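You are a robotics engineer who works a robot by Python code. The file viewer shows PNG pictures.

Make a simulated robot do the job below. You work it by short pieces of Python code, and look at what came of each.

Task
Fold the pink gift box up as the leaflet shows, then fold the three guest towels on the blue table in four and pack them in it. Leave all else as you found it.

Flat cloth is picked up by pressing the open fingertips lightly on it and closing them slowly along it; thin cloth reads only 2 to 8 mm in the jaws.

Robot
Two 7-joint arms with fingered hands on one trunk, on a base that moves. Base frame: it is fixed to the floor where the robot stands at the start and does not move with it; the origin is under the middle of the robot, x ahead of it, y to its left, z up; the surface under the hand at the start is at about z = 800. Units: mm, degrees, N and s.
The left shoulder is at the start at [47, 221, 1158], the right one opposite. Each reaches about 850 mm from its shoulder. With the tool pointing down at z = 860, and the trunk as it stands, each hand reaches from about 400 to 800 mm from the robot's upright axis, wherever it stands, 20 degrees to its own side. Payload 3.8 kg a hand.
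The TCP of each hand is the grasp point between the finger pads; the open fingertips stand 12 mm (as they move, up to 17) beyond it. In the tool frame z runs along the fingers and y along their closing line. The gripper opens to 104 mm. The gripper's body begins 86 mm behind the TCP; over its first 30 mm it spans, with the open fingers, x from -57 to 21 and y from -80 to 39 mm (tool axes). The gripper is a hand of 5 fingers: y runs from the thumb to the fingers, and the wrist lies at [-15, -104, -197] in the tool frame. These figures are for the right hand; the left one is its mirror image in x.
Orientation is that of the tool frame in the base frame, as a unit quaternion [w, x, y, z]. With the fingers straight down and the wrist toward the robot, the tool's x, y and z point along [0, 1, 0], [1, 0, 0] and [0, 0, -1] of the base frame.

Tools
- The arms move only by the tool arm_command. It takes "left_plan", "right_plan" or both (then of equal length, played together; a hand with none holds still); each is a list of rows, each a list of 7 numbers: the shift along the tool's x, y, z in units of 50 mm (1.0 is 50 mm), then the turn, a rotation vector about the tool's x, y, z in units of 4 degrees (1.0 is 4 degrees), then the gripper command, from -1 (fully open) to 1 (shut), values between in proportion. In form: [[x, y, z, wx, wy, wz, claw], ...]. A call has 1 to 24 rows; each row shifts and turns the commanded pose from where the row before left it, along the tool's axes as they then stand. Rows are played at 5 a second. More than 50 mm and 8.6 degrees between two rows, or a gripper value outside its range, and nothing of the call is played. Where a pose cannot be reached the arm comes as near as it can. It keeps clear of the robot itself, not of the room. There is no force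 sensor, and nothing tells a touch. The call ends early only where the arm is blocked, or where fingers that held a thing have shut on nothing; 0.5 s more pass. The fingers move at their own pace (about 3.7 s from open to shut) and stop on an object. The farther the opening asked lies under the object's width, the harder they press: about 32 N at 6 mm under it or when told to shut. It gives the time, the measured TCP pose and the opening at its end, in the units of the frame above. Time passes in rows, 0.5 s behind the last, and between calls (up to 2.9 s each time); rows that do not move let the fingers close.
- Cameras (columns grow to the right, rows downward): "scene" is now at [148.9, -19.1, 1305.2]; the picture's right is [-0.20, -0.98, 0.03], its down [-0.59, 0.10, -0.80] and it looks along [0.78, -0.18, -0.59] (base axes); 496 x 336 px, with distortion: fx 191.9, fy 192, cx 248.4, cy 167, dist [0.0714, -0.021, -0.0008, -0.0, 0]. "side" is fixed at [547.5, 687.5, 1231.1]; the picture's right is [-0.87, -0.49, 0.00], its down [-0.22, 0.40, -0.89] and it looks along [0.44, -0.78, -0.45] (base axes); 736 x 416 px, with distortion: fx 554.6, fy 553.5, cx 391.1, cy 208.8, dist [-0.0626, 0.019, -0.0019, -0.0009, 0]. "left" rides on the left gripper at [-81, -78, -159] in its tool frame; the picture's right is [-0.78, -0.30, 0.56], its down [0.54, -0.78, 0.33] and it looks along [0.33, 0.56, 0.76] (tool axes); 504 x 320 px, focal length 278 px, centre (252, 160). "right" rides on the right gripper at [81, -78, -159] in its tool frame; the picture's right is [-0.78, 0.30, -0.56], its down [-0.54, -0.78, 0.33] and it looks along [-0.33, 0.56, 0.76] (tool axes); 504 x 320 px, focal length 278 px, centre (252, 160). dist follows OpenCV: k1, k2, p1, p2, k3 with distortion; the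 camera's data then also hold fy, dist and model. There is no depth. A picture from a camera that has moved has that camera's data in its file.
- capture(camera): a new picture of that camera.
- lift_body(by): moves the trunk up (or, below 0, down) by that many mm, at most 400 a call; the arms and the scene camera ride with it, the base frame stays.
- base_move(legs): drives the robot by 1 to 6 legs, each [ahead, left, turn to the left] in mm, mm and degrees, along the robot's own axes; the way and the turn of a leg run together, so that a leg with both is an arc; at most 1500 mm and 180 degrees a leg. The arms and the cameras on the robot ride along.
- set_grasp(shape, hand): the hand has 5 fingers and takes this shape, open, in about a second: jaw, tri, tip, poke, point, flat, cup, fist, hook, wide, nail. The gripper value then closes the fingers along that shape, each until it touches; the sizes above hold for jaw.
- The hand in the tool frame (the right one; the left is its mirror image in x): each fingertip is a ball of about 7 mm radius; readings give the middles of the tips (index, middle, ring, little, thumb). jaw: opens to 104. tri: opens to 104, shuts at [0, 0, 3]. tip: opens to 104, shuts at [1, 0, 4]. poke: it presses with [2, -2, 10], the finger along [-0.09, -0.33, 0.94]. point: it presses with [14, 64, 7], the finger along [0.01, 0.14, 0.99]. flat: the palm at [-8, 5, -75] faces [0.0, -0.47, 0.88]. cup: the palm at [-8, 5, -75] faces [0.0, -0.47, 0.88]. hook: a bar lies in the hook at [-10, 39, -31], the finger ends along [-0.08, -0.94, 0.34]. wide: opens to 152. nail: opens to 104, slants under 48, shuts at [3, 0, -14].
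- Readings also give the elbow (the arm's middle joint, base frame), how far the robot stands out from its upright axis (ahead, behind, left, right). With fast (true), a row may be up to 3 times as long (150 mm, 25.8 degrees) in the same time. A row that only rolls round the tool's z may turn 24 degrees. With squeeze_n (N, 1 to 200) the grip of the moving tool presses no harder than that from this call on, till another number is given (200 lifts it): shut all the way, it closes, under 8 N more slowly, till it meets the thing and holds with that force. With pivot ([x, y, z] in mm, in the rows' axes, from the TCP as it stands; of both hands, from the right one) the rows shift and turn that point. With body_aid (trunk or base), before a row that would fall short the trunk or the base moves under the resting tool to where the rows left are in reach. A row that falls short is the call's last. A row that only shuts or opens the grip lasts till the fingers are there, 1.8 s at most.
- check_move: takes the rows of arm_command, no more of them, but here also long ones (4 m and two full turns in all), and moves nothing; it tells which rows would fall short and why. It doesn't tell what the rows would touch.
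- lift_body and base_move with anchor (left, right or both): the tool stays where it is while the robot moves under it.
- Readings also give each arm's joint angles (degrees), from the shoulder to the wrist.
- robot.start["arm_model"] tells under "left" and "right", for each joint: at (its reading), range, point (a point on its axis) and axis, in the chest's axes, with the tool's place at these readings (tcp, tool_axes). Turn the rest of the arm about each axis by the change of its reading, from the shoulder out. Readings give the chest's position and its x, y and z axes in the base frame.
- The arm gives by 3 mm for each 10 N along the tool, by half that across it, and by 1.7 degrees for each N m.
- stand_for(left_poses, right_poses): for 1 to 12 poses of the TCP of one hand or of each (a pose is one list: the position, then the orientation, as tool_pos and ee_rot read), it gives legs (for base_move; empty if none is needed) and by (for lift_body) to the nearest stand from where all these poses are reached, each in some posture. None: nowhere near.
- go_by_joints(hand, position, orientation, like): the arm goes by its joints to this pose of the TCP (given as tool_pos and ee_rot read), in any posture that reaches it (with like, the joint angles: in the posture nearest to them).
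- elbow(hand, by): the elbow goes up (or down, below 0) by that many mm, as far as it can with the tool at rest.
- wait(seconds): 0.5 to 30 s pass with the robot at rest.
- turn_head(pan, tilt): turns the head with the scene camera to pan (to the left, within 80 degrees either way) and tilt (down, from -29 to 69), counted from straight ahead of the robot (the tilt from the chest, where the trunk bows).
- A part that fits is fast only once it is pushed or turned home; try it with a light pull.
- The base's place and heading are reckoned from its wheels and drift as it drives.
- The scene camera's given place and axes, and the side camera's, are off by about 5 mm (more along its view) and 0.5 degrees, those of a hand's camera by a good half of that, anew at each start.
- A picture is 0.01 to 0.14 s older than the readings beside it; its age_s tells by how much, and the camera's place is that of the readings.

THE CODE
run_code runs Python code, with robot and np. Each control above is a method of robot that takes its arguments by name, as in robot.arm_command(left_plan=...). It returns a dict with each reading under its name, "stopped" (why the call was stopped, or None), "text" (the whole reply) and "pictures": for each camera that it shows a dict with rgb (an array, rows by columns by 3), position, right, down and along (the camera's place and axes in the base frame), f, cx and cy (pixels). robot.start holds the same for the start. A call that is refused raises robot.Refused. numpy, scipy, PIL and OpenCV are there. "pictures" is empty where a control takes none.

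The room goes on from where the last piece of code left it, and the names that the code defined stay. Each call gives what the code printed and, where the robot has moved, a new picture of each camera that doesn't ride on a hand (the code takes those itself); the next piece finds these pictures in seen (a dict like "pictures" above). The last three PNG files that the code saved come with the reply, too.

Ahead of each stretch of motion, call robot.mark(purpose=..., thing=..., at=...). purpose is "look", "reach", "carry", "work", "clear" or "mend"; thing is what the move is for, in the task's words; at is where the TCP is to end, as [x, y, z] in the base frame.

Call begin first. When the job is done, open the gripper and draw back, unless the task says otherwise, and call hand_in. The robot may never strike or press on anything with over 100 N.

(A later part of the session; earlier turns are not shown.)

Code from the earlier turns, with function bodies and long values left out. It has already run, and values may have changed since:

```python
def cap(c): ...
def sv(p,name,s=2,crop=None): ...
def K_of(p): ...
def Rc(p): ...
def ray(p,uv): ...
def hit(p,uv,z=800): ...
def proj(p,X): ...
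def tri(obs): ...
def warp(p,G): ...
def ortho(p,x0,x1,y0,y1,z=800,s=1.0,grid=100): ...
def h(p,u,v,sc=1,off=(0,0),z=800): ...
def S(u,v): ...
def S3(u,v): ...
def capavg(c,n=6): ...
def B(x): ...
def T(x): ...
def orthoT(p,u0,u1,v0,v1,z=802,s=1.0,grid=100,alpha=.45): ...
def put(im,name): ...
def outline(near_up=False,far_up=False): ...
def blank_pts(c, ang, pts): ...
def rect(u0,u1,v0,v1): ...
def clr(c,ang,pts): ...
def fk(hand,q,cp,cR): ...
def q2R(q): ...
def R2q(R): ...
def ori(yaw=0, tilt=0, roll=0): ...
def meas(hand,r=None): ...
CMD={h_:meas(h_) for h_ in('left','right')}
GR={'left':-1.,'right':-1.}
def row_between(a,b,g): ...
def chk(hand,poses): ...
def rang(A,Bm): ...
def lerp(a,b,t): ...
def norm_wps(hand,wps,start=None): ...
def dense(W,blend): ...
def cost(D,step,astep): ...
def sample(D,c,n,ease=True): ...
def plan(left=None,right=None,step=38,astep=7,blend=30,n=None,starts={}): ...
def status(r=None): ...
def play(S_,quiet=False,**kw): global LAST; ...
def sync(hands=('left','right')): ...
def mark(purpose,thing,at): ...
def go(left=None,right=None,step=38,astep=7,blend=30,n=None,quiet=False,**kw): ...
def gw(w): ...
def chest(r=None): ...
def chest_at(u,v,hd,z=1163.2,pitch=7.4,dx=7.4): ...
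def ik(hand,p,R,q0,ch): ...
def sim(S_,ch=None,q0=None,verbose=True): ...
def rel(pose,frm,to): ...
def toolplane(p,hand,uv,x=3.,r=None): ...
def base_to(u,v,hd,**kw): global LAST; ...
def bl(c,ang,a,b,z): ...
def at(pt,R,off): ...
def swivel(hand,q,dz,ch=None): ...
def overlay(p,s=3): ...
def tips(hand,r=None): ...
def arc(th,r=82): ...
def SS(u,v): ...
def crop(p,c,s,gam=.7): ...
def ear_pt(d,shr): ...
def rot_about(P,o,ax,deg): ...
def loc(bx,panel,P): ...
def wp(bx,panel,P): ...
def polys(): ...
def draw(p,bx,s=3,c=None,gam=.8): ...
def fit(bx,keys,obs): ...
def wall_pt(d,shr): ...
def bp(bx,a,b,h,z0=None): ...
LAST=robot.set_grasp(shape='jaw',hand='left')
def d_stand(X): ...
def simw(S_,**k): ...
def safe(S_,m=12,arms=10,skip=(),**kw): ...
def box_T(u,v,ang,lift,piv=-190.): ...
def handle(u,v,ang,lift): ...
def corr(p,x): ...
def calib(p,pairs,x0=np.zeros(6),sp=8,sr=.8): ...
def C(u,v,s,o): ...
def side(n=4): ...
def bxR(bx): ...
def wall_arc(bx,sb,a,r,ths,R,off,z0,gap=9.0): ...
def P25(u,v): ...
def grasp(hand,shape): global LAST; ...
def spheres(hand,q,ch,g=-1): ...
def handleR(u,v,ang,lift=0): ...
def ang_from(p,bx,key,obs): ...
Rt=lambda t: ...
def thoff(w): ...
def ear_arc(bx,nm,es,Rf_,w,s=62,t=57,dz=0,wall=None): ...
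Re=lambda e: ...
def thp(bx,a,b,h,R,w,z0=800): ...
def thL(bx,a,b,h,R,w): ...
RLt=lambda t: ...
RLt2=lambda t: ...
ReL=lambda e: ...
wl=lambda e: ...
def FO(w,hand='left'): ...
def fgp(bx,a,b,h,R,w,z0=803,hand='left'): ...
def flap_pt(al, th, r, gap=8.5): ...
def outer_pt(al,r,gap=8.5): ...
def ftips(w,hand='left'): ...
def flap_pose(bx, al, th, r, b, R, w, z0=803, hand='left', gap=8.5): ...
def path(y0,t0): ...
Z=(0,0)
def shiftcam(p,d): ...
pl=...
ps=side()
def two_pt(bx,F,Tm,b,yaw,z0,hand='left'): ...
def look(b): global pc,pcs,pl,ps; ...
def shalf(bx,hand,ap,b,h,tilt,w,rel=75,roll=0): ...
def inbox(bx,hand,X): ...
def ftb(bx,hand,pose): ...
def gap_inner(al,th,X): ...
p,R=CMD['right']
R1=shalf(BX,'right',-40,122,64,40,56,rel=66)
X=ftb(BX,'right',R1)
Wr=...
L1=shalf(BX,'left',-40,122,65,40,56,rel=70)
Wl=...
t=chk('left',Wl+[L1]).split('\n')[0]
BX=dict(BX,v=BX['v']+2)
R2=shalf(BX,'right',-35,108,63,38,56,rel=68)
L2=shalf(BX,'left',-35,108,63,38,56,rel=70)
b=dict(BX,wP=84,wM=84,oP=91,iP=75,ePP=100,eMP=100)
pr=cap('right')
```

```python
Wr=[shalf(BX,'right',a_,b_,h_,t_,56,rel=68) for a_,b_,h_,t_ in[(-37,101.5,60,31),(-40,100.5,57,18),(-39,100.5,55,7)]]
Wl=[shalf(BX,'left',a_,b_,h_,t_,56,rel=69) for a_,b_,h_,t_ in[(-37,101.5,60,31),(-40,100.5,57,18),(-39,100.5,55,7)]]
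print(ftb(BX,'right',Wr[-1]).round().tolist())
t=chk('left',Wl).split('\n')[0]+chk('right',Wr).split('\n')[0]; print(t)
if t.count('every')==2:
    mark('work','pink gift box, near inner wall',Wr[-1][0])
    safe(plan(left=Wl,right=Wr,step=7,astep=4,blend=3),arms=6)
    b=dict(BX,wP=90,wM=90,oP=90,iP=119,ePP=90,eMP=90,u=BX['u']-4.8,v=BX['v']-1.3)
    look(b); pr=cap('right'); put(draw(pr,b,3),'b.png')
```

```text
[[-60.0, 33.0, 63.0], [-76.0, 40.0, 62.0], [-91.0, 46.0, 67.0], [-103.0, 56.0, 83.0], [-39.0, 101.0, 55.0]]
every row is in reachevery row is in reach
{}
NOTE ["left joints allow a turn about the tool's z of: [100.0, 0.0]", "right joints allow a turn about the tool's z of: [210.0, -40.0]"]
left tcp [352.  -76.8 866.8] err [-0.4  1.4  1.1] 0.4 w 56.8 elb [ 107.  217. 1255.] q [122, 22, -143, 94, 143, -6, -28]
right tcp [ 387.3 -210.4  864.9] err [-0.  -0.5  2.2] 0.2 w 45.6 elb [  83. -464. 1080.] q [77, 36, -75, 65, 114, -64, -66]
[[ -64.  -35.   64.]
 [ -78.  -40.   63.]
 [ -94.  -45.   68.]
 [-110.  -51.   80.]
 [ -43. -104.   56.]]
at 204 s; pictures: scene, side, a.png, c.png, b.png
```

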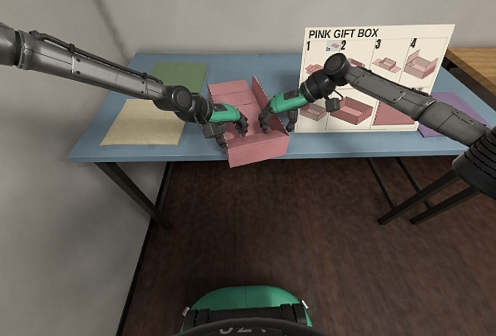

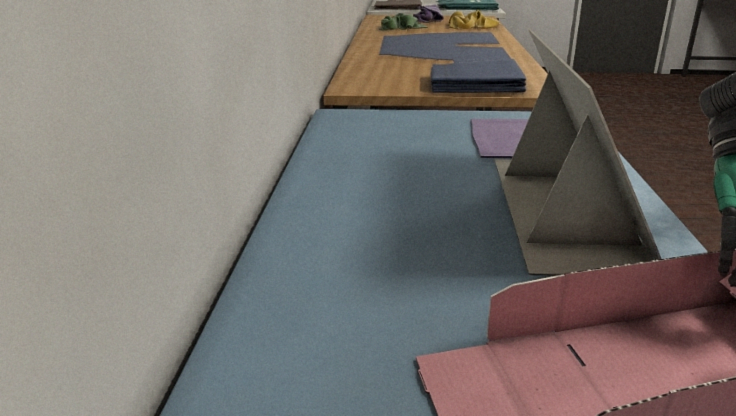

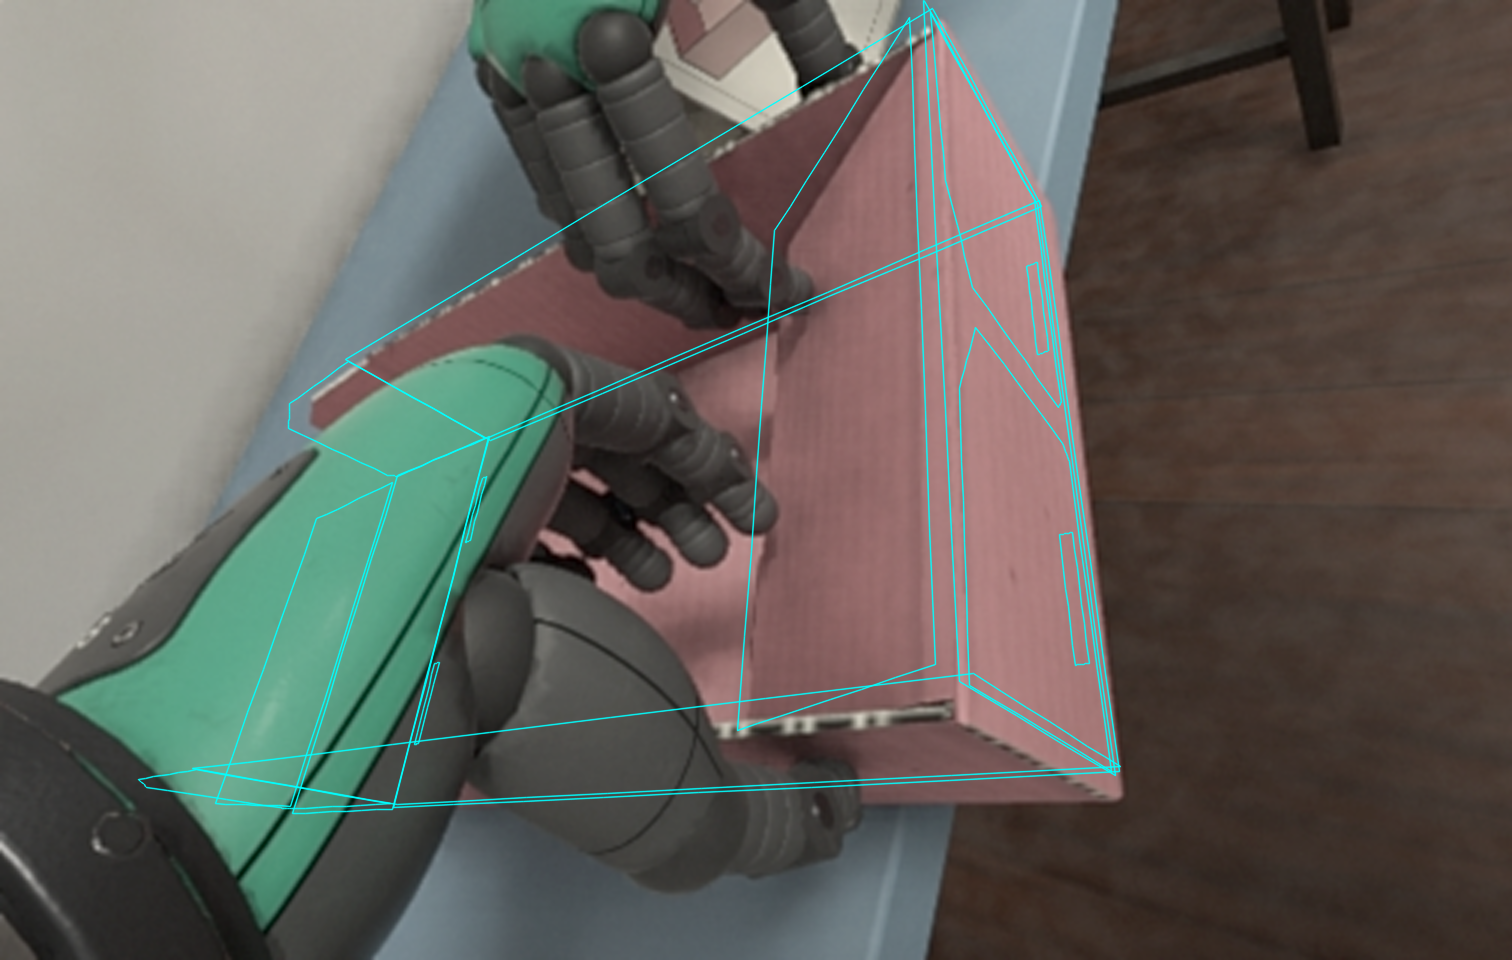

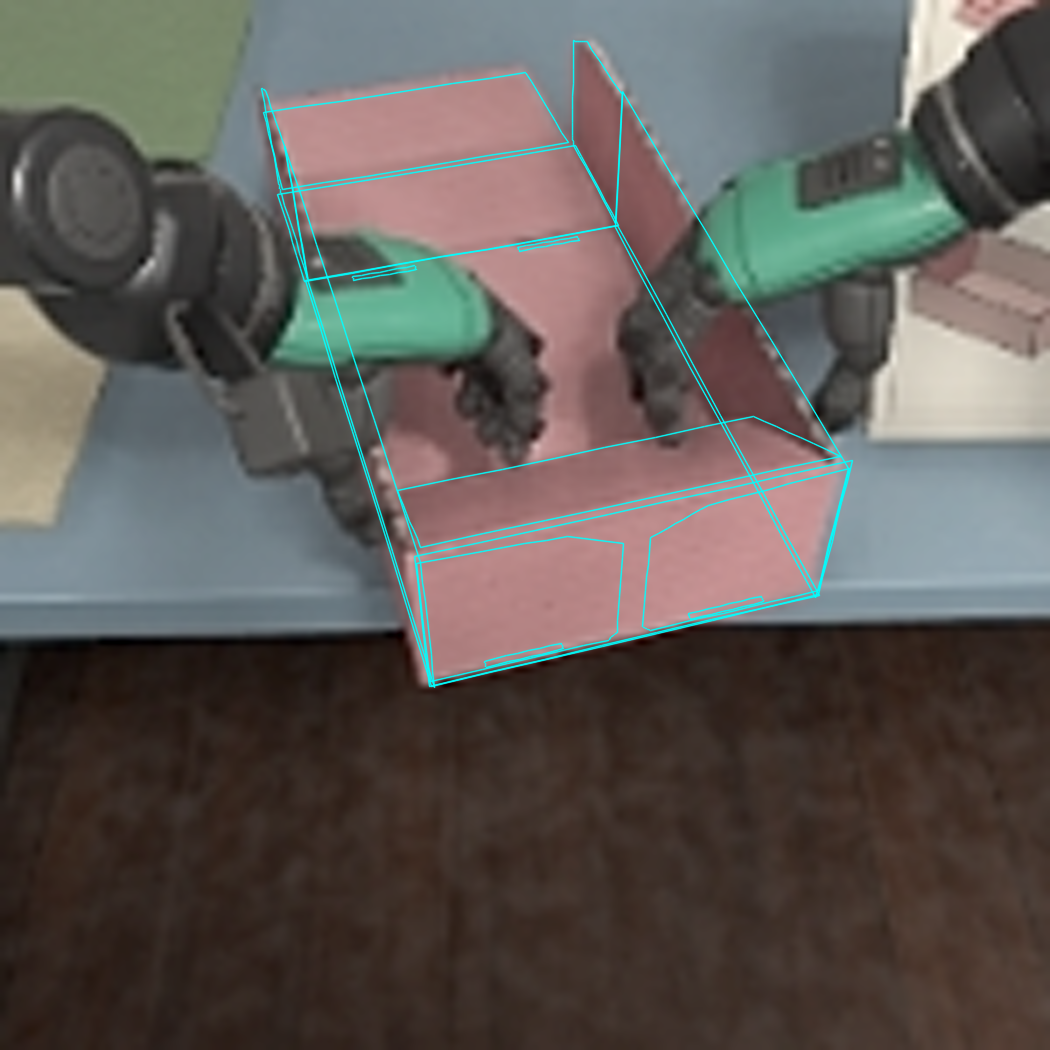

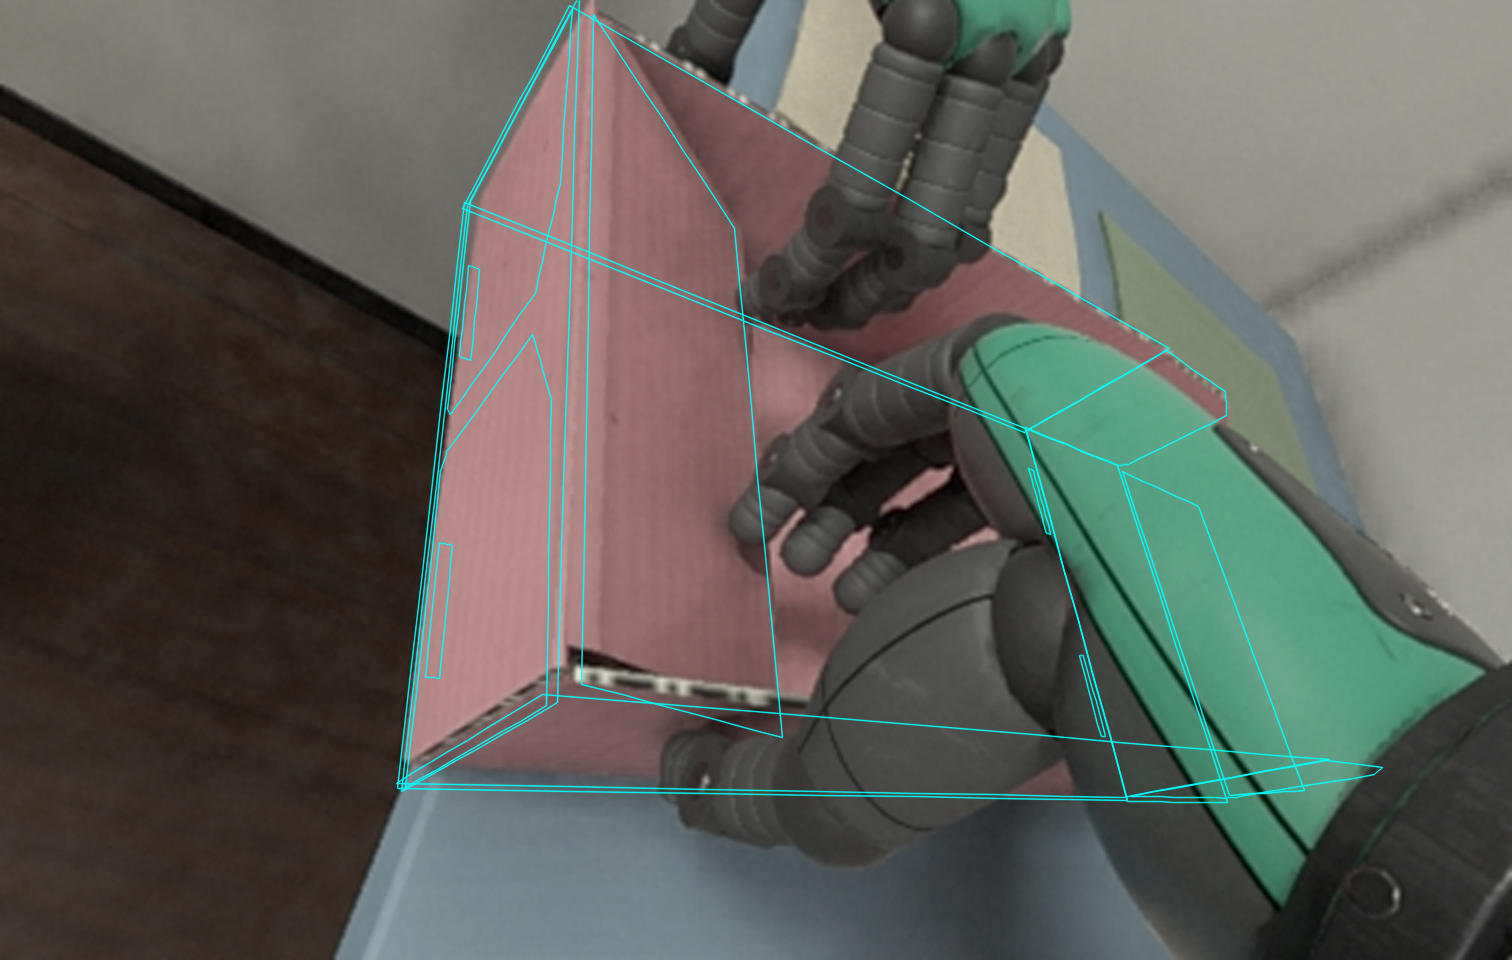

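```python
obsR=[(pr,'b',(148,93,-3),C(405,772,3,Z)),(pr,'oP',(231,93,-3),C(552,668,3,Z)),(pr,'b',(148,-93,-3),C(468,205,3,Z)),(pr,'wM',(-143,-175,-1.5),C(1170,349,3,Z))]
bR=fit(b,['u','v','z','ang'],obsR)
BO=dict(BX); BX=dict(bR,z=803.5)
def rp(ap,b_,h,tilt,w,rel=0,bx=None): return shalf(bx or BX,'right',ap,b_,h,tilt,w,rel=rel)
Wr=[rp(-36,108,84,14,60,rel=62),rp(5,114,82,20,68,rel=38),rp(26,60,68,22,68,rel=10),rp(17,33,52,18,68)]
for w_ in Wr: X=ftb(BX,'right',w_); print(X.round().tolist(),gap_inner(90,113,X[:4])[0])
Lk=shalf(BO,'left',-34,101.5,58,15,56,rel=69)
print(ftb(BO,'left',Lk).round().tolist(), gap_inner(90,113,ftb(BO,'left',Lk)[:2]-[5,0,0]))
t=chk('right',Wr).split('\n')[0]; print(t)
S_=plan(right=Wr,step=26,blend=18); n=len(S_['right']); Sl=plan(left=[Lk],n=3)['left']; S_['left']=Sl+[Sl[-1]]*(n-3)
if 'every' in t:
    mark('reach','pink gift box, near end wall',Wr[-1][0])
    safe(S_,arms=6)
    b=dict(BX,iP=113)
    look(b); pr=cap('right'); put(draw(pr,b,3),'b.png'); print(inbox(BX,'right',tips('right')).round())
```

```text
{'u': 461.8, 'v': -117.8, 'z': 805.0, 'ang': 103.5} res px [1.  1.9 4.2 0.6]
[[-65.0, 41.0, 101.0], [-80.0, 49.0, 101.0], [-95.0, 57.0, 105.0], [-104.0, 70.0, 121.0], [-36.0, 108.0, 84.0]] [27.1 32.4 42.  60.5]
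[[-53.0, 61.0, 110.0], [-63.0, 75.0, 109.0], [-73.0, 89.0, 113.0], [-75.0, 105.0, 128.0], [5.0, 114.0, 82.0]] [30.  33.5 41.1 56. ]
[[-49.0, 41.0, 98.0], [-52.0, 57.0, 98.0], [-54.0, 74.0, 102.0], [-48.0, 90.0, 117.0], [26.0, 60.0, 68.0]] [18.  18.6 23.1 34.4]
[[-62.0, 27.0, 77.0], [-62.0, 44.0, 76.0], [-61.0, 61.0, 80.0], [-54.0, 76.0, 96.0], [17.0, 33.0, 52.0]] [ 3.4  2.9  6.4 17.5]
[[-53.0, -36.0, 76.0], [-69.0, -41.0, 75.0], [-84.0, -48.0, 79.0], [-96.0, -60.0, 95.0], [-34.0, -102.0, 58.0]] (array([0.7, 6.3]), array([52., 67.]))
every row is in reach
{}
NOTE ["left joints allow a turn about the tool's z of: [160.0, -10.0]", "right joints allow a turn about the tool's z of: [80.0, -220.0]"]
left tcp [349.  -67.2 874. ] err [ 2.5 10.3  0.5] 0.9 w 43.7 elb [  95.  259. 1234.] q [119, 31, -139, 99, 138, 0, -33]
right tcp [ 342.6 -187.   874.5] err [-3.9 -7.6  6.4] 1.3 w 56.6 elb [  21. -519. 1042.] q [62, 49, -73, 116, 19, -58, 62]
[[ -51.  -57.   73.]
 [ -70.  -55.   74.]
 [ -86.  -60.   78.]
 [-100.  -68.   91.]
 [ -55. -116.   61.]]
[[-44.  33.  79.]
 [-50.  50.  81.]
 [-56.  66.  85.]
 [-54.  82.  99.]
 [ 22.  63.  63.]]
at 208 s; pictures: scene, side, a.png, c.png, b.png
```

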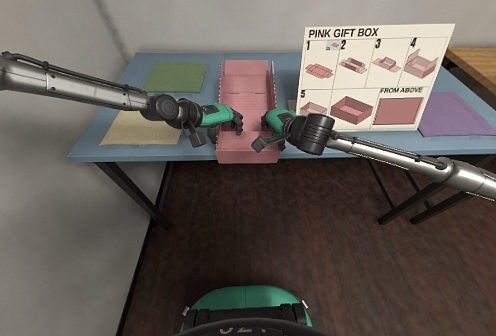

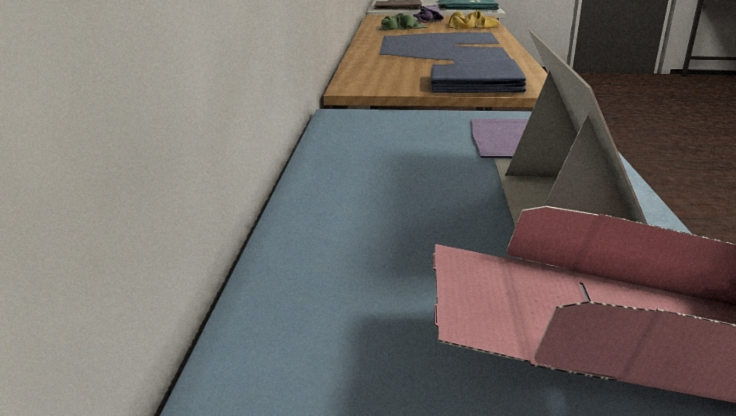

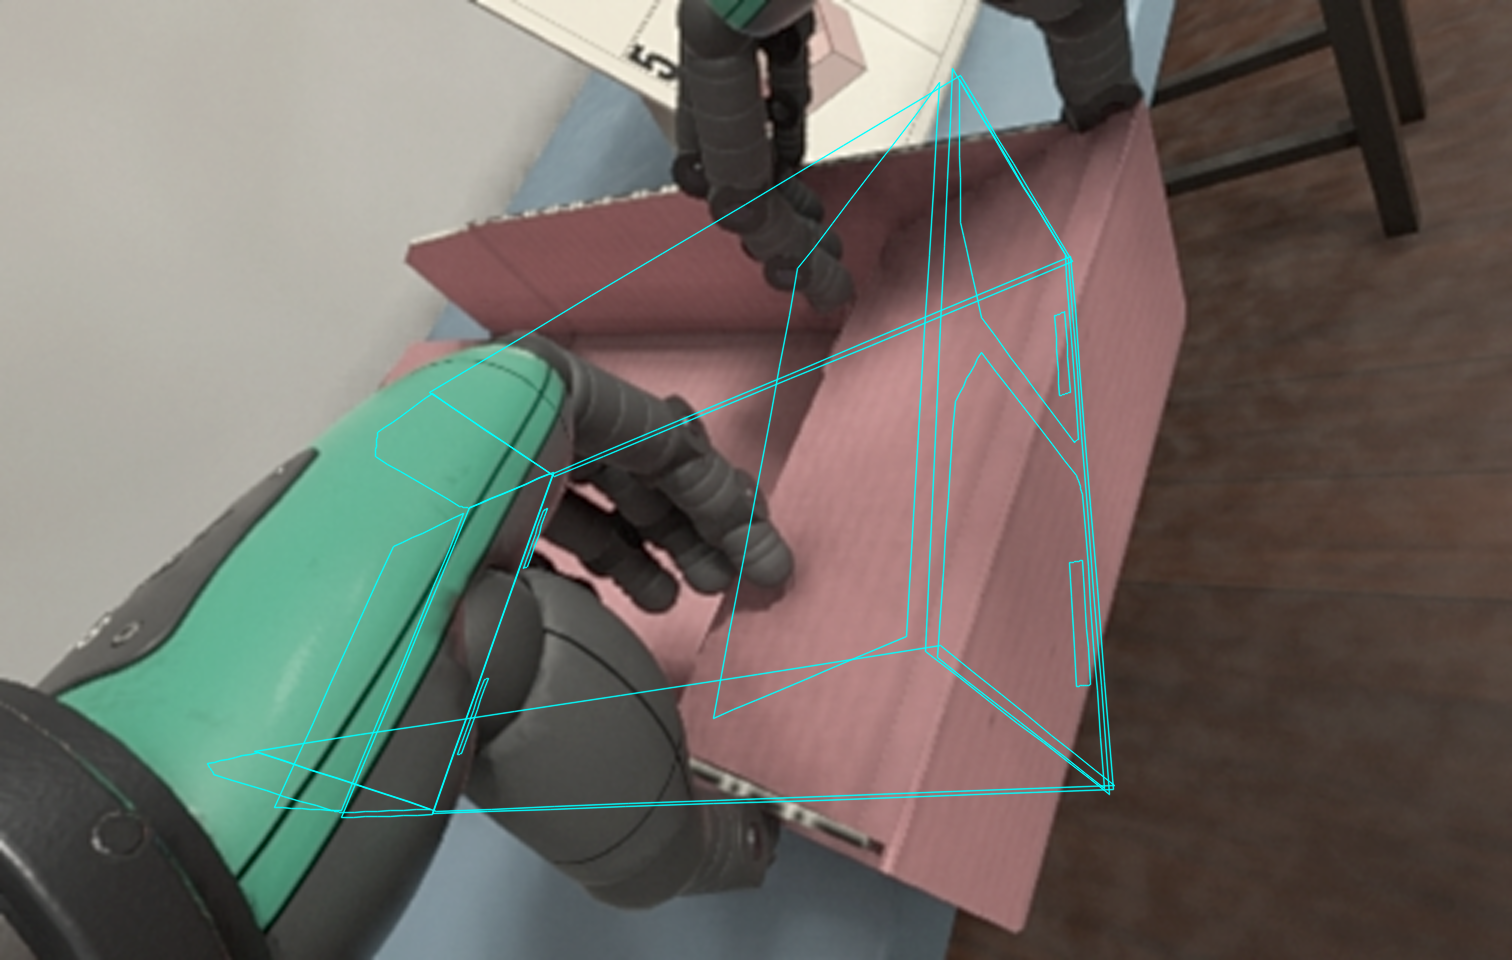

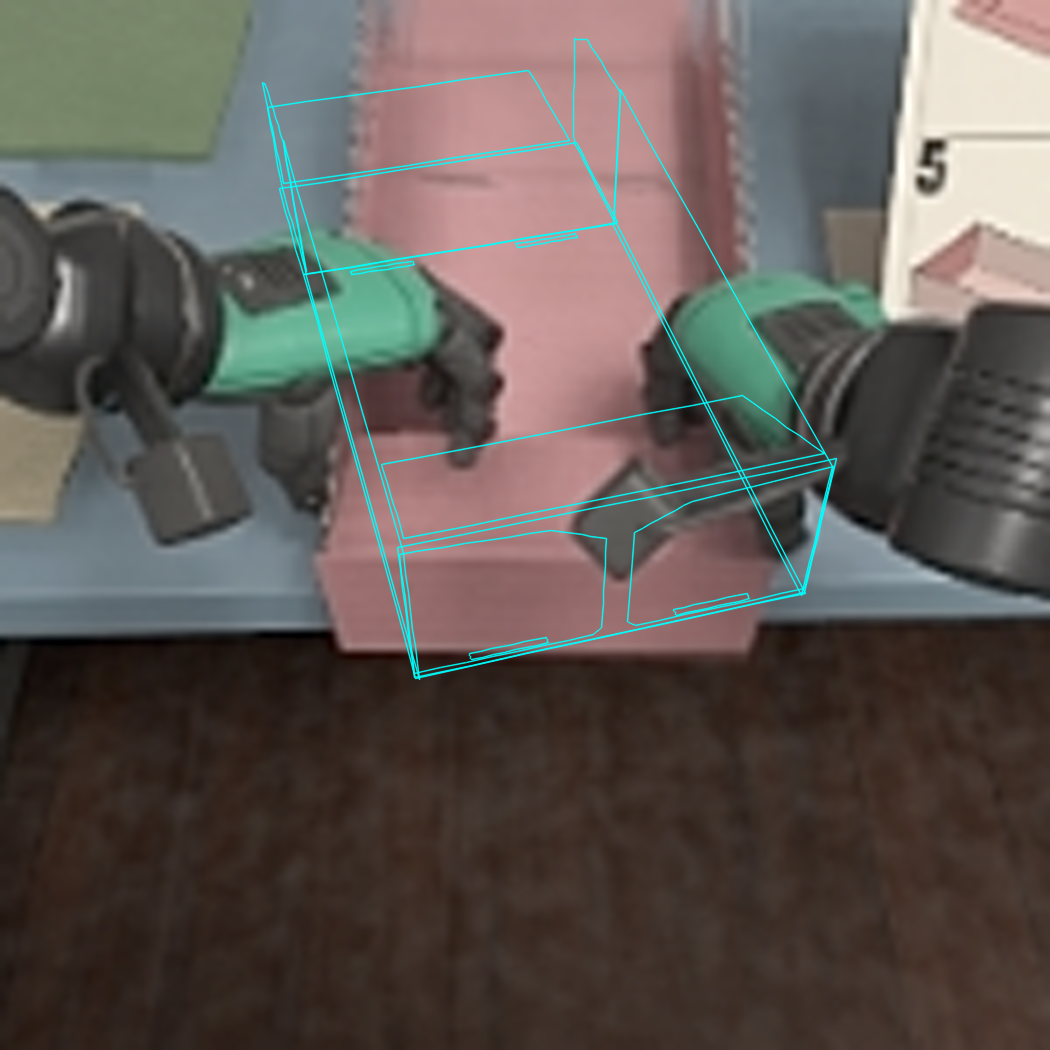

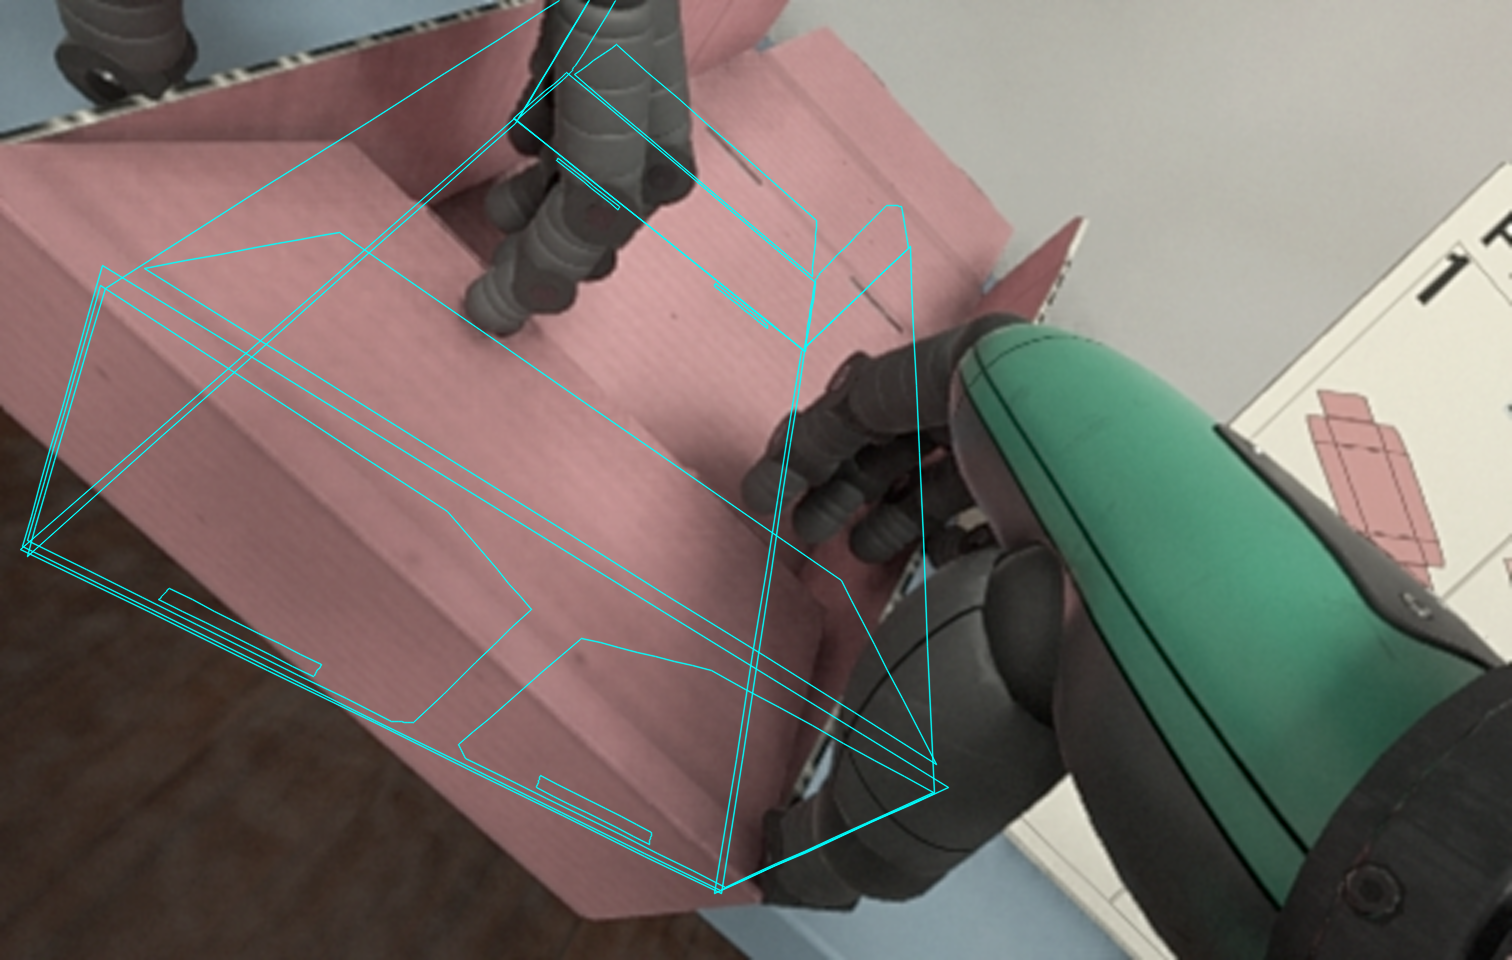

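```python
obsR=[(pr,'b',(148,93,-3),C(592,917,3,Z)),(pr,'iP',(321,86,-3),C(825,605,3,Z)),(pr,'iP',(321,-86,-3),C(352,143,3,Z)),(pr,'b',(-138,-66.5),C(707,128,3,Z)),(pr,'b',(-138,66.5),C(902,330,3,Z))]
obsL=[(pl,'b',(148,-93,-3),C(1020,932,3,Z)),(pl,'b',(148,93,-3),C(1187,315,3,Z)),(pl,'oP',(231,93,-3),C(1145,105,3,Z)),(pl,'oP',(231,-93,-3),C(885,872,3,Z))]
obsS=[(ps,'b',(-138,66.5),(582,283)),(ps,'b',(-138,30.5),(590,302))]
b0=dict(BX,ang=90,lift=-12,iP=115,v=-120,z=830)
b=fit(b0,['u','v','z','ang','lift','roll','iP'],obsR+obsL+obsS)
put(draw(pl,b,3),'a.png'); put(draw(pr,b,3),'b.png'); put(draw(ps,b,3,(400,180,736,416)),'c.png')
for h_ in('left','right'): print(h_,((tips(h_)-[b['u'],b['v'],b['z']])@bxR(b).T+[-148,0,3]).round().tolist(),LAST[h_+'_fingertips'], tips(h_)[4])
print(wp(b,'b',[(148,92,-3),(148,-92,-3),(-148,92,-3),(-148,-92,-3)]).round())
```

```text
{'u': 461.6, 'v': -124.7, 'z': 830.3, 'ang': 88.1, 'lift': -12.7, 'roll': 0.2, 'iP': 113.2} res px [ 1.8  1.2  0.4  2.1  1.7  7.  16.5 14.   0.3  2.5  2.9]
left [[-52.0, -35.0, 72.0], [-71.0, -39.0, 69.0], [-85.0, -48.0, 70.0], [-99.0, -59.0, 80.0], [-38.0, -94.0, 63.0]] [[-6.1, 18.1, 2.3], [10.9, 26.4, 3.4], [27.4, 28.9, 0.0], [43.2, 30.1, -12.5], [19.7, -37.1, 0.2]] [344.4 -26.5 864.6]
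right [[-69.0, 53.0, 71.0], [-80.0, 68.0, 71.0], [-91.0, 81.0, 73.0], [-96.0, 97.0, 86.0], [-12.0, 99.0, 68.0]] [[6.1, 28.2, 3.4], [-11.5, 34.2, 3.1], [-26.8, 41.6, 1.4], [-42.9, 43.3, -12.6], [-22.4, -39.4, -0.8]] [ 311.4 -218.2  863.8]
[[ 315. -212.  795.]
 [ 321.  -28.  795.]
 [ 603. -221.  860.]
 [ 610.  -38.  860.]]
at 208 s; pictures: a.png, b.png, c.png
```

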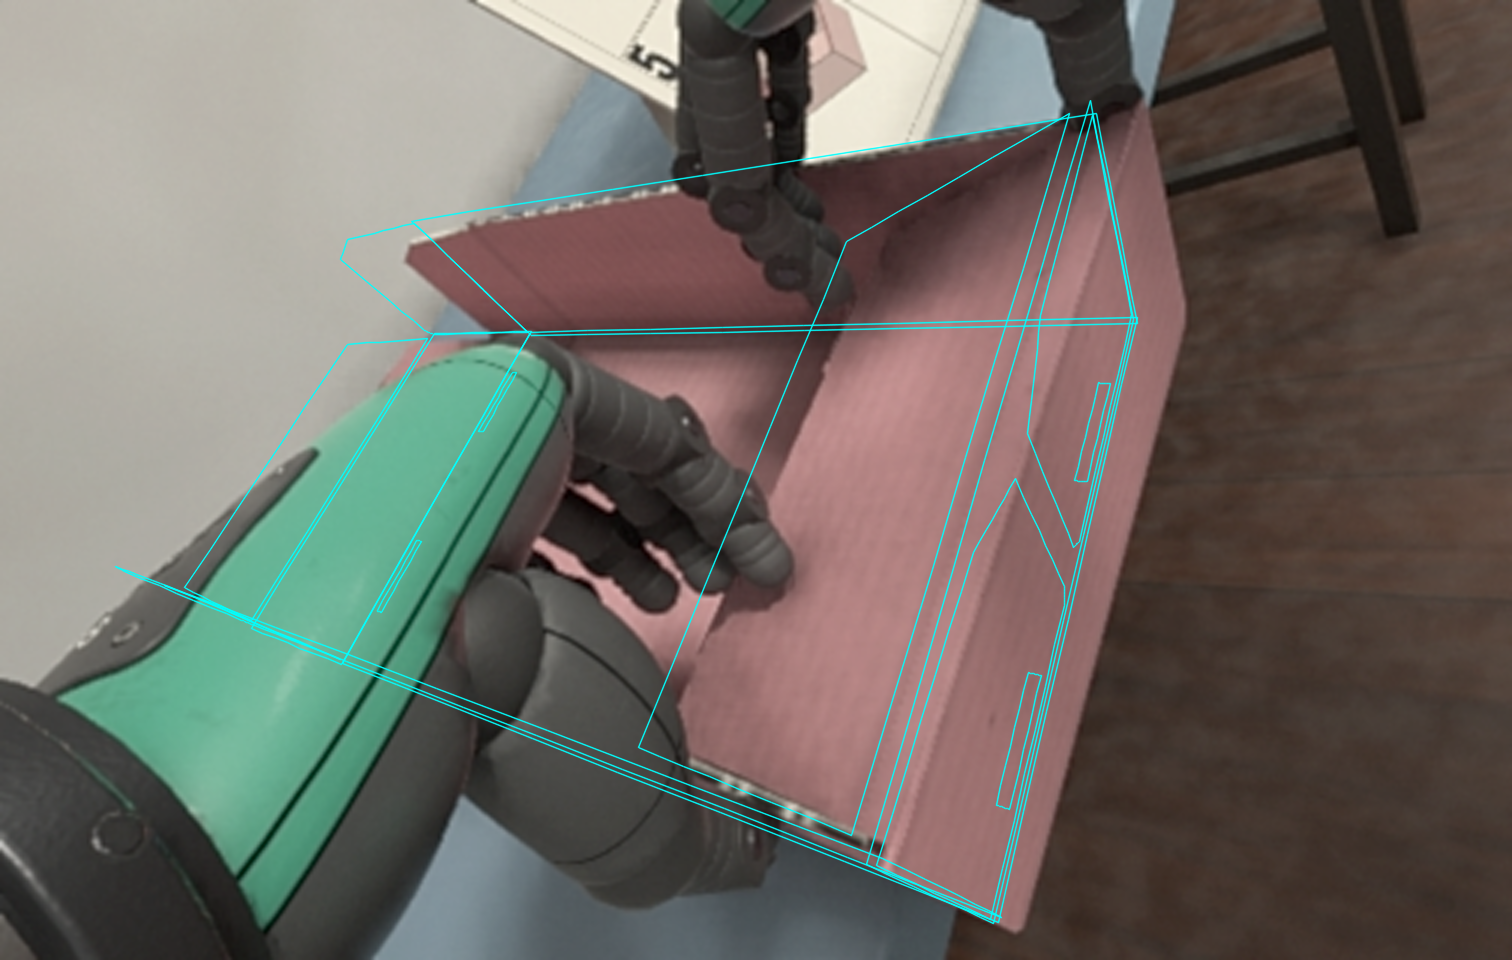

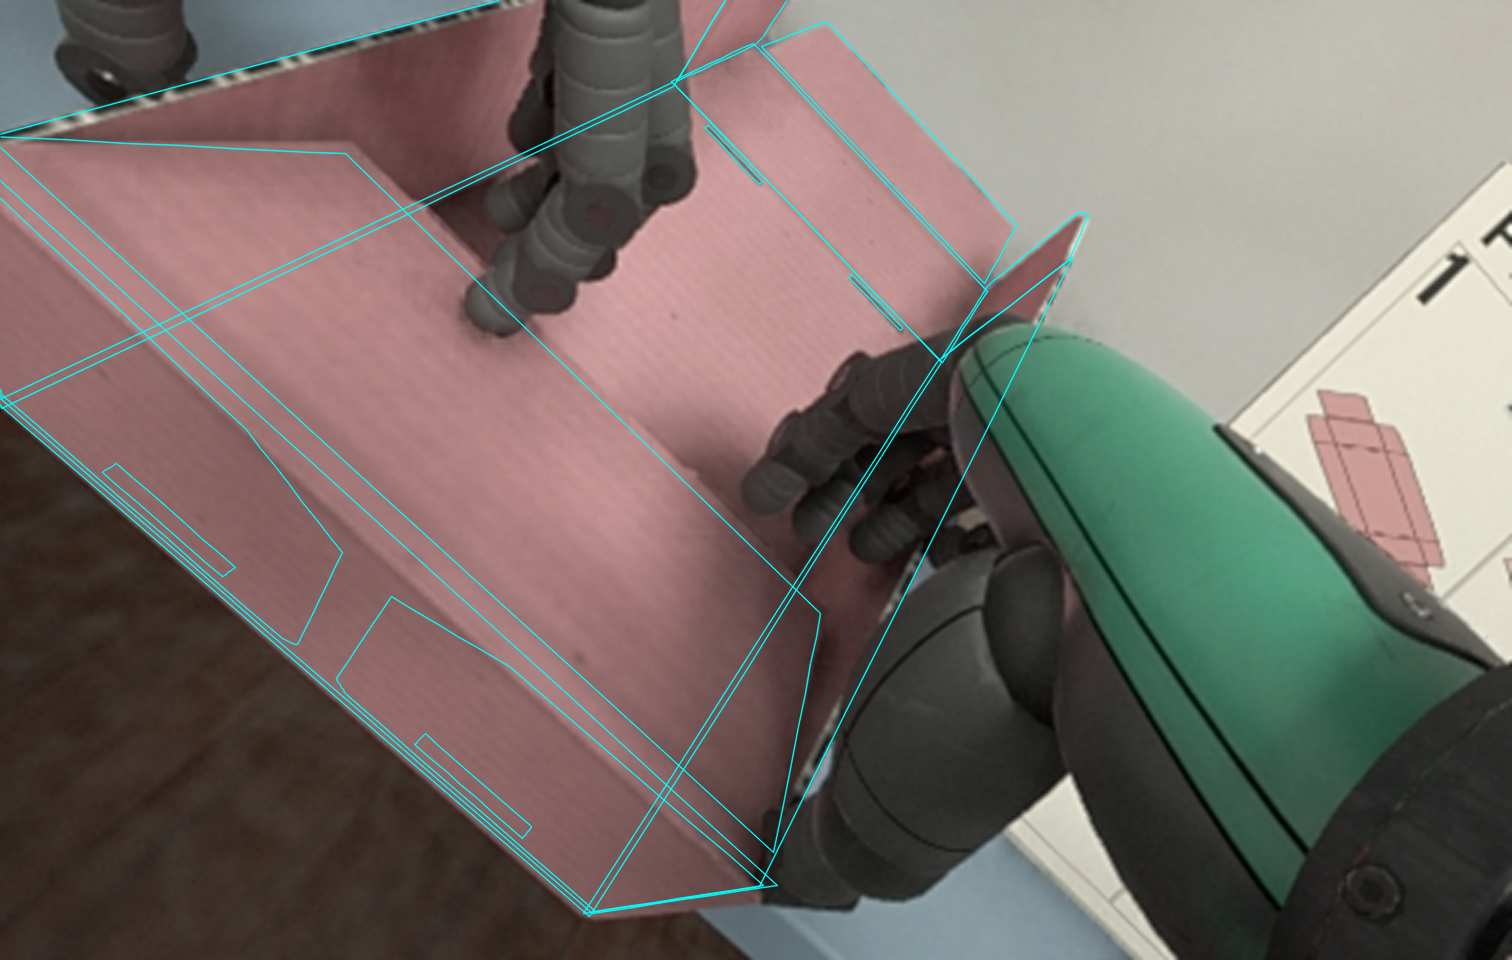

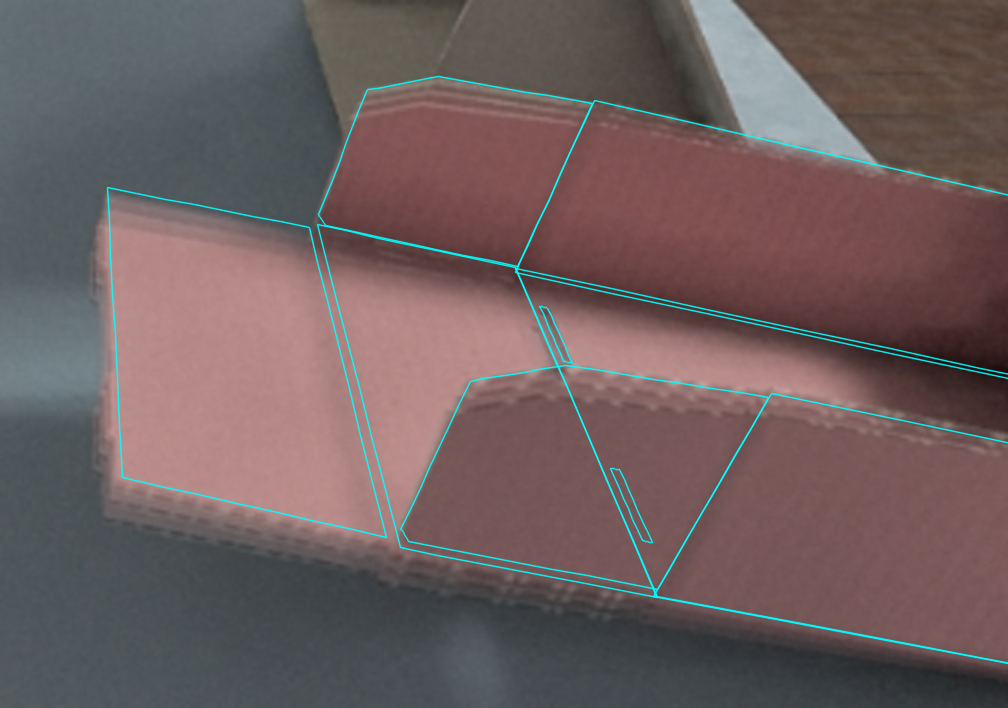

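```python
BX=dict(BX,u=478,v=-122.5,ang=89,lift=0,roll=0,z=803.5,iP=115)
L3=shalf(BX,'left',-33,100,57,9,56,rel=62); R3=rp(-16,100,62,8,68,rel=50)
print(ftb(BX,'left',L3).round().tolist(),ftb(BX,'right',R3).round().tolist())
print((L3[0]-CMD['left'][0]).round(),(R3[0]-CMD['right'][0]).round())
n=9; S_={'left':[],'right':[]}
for h_,P_ in(('left',L3),('right',R3)):
    o=thoff((1-P_[2])*52); a0=(CMD[h_][0]+CMD[h_][1]@o,CMD[h_][1],P_[2]); a1=(P_[0]+P_[1]@o,P_[1],P_[2])
    for t in np.linspace(0,1,n+1)[1:]:
        x=lerp(a0,a1,t); S_[h_].append((x[0]-x[1]@o,x[1],GR[h_]))
mark('mend','pink gift box',R3[0])
safe(S_,arms=5)
look(BX); pr=cap('right'); put(draw(pr,BX,3),'b.png'); print(inbox(BX,'right',tips('right')).round(),LAST['left_fingertips'],LAST['right_fingertips'])
```

```text
[[-60.0, -36.0, 67.0], [-76.0, -43.0, 67.0], [-90.0, -52.0, 71.0], [-101.0, -63.0, 87.0], [-33.0, -100.0, 57.0]] [[-64.0, 33.0, 73.0], [-77.0, 44.0, 72.0], [-90.0, 55.0, 76.0], [-98.0, 68.0, 93.0], [-16.0, 100.0, 62.0]]
[34. 26. -5.] [ 24. -10.   3.]
{}
NOTE ["left joints allow a turn about the tool's z of: [70.0, -20.0]", "right joints allow a turn about the tool's z of: [200.0, -110.0]"]
left tcp [380.1 -47.6 872. ] err [-0.4  3.7  3.1] 0.6 w 59.5 elb [ 101.  266. 1189.] q [108, 34, -124, 84, 136, -24, -44]
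right tcp [ 373.4 -197.4  873.3] err [ 2.5 -7.9  2.2] 2.4 w 67.1 elb [  46. -516. 1087.] q [77, 49, -81, 95, 77, -40, -1]
[[ -57.  -46.   69.]
 [ -74.  -49.   69.]
 [ -86.  -61.   73.]
 [-100.  -69.   85.]
 [ -29. -114.   60.]]
[[ -68.   42.   75.]
 [ -81.   54.   75.]
 [ -93.   64.   78.]
 [-109.   78.   92.]
 [ -16.  104.   64.]] [[-5.5, 28.2, 3.5], [10.8, 32.9, 4.0], [27.4, 28.9, 0.0], [43.2, 30.1, -12.5], [1.6, -45.7, 2.3]] [[6.2, 40.9, 4.1], [-11.2, 41.5, 3.9], [-27.0, 41.7, 0.9], [-48.2, 44.6, -12.8], [3.4, -40.4, 2.9]]
at 210 s; pictures: scene, side, a.png, c.png, b.png
```

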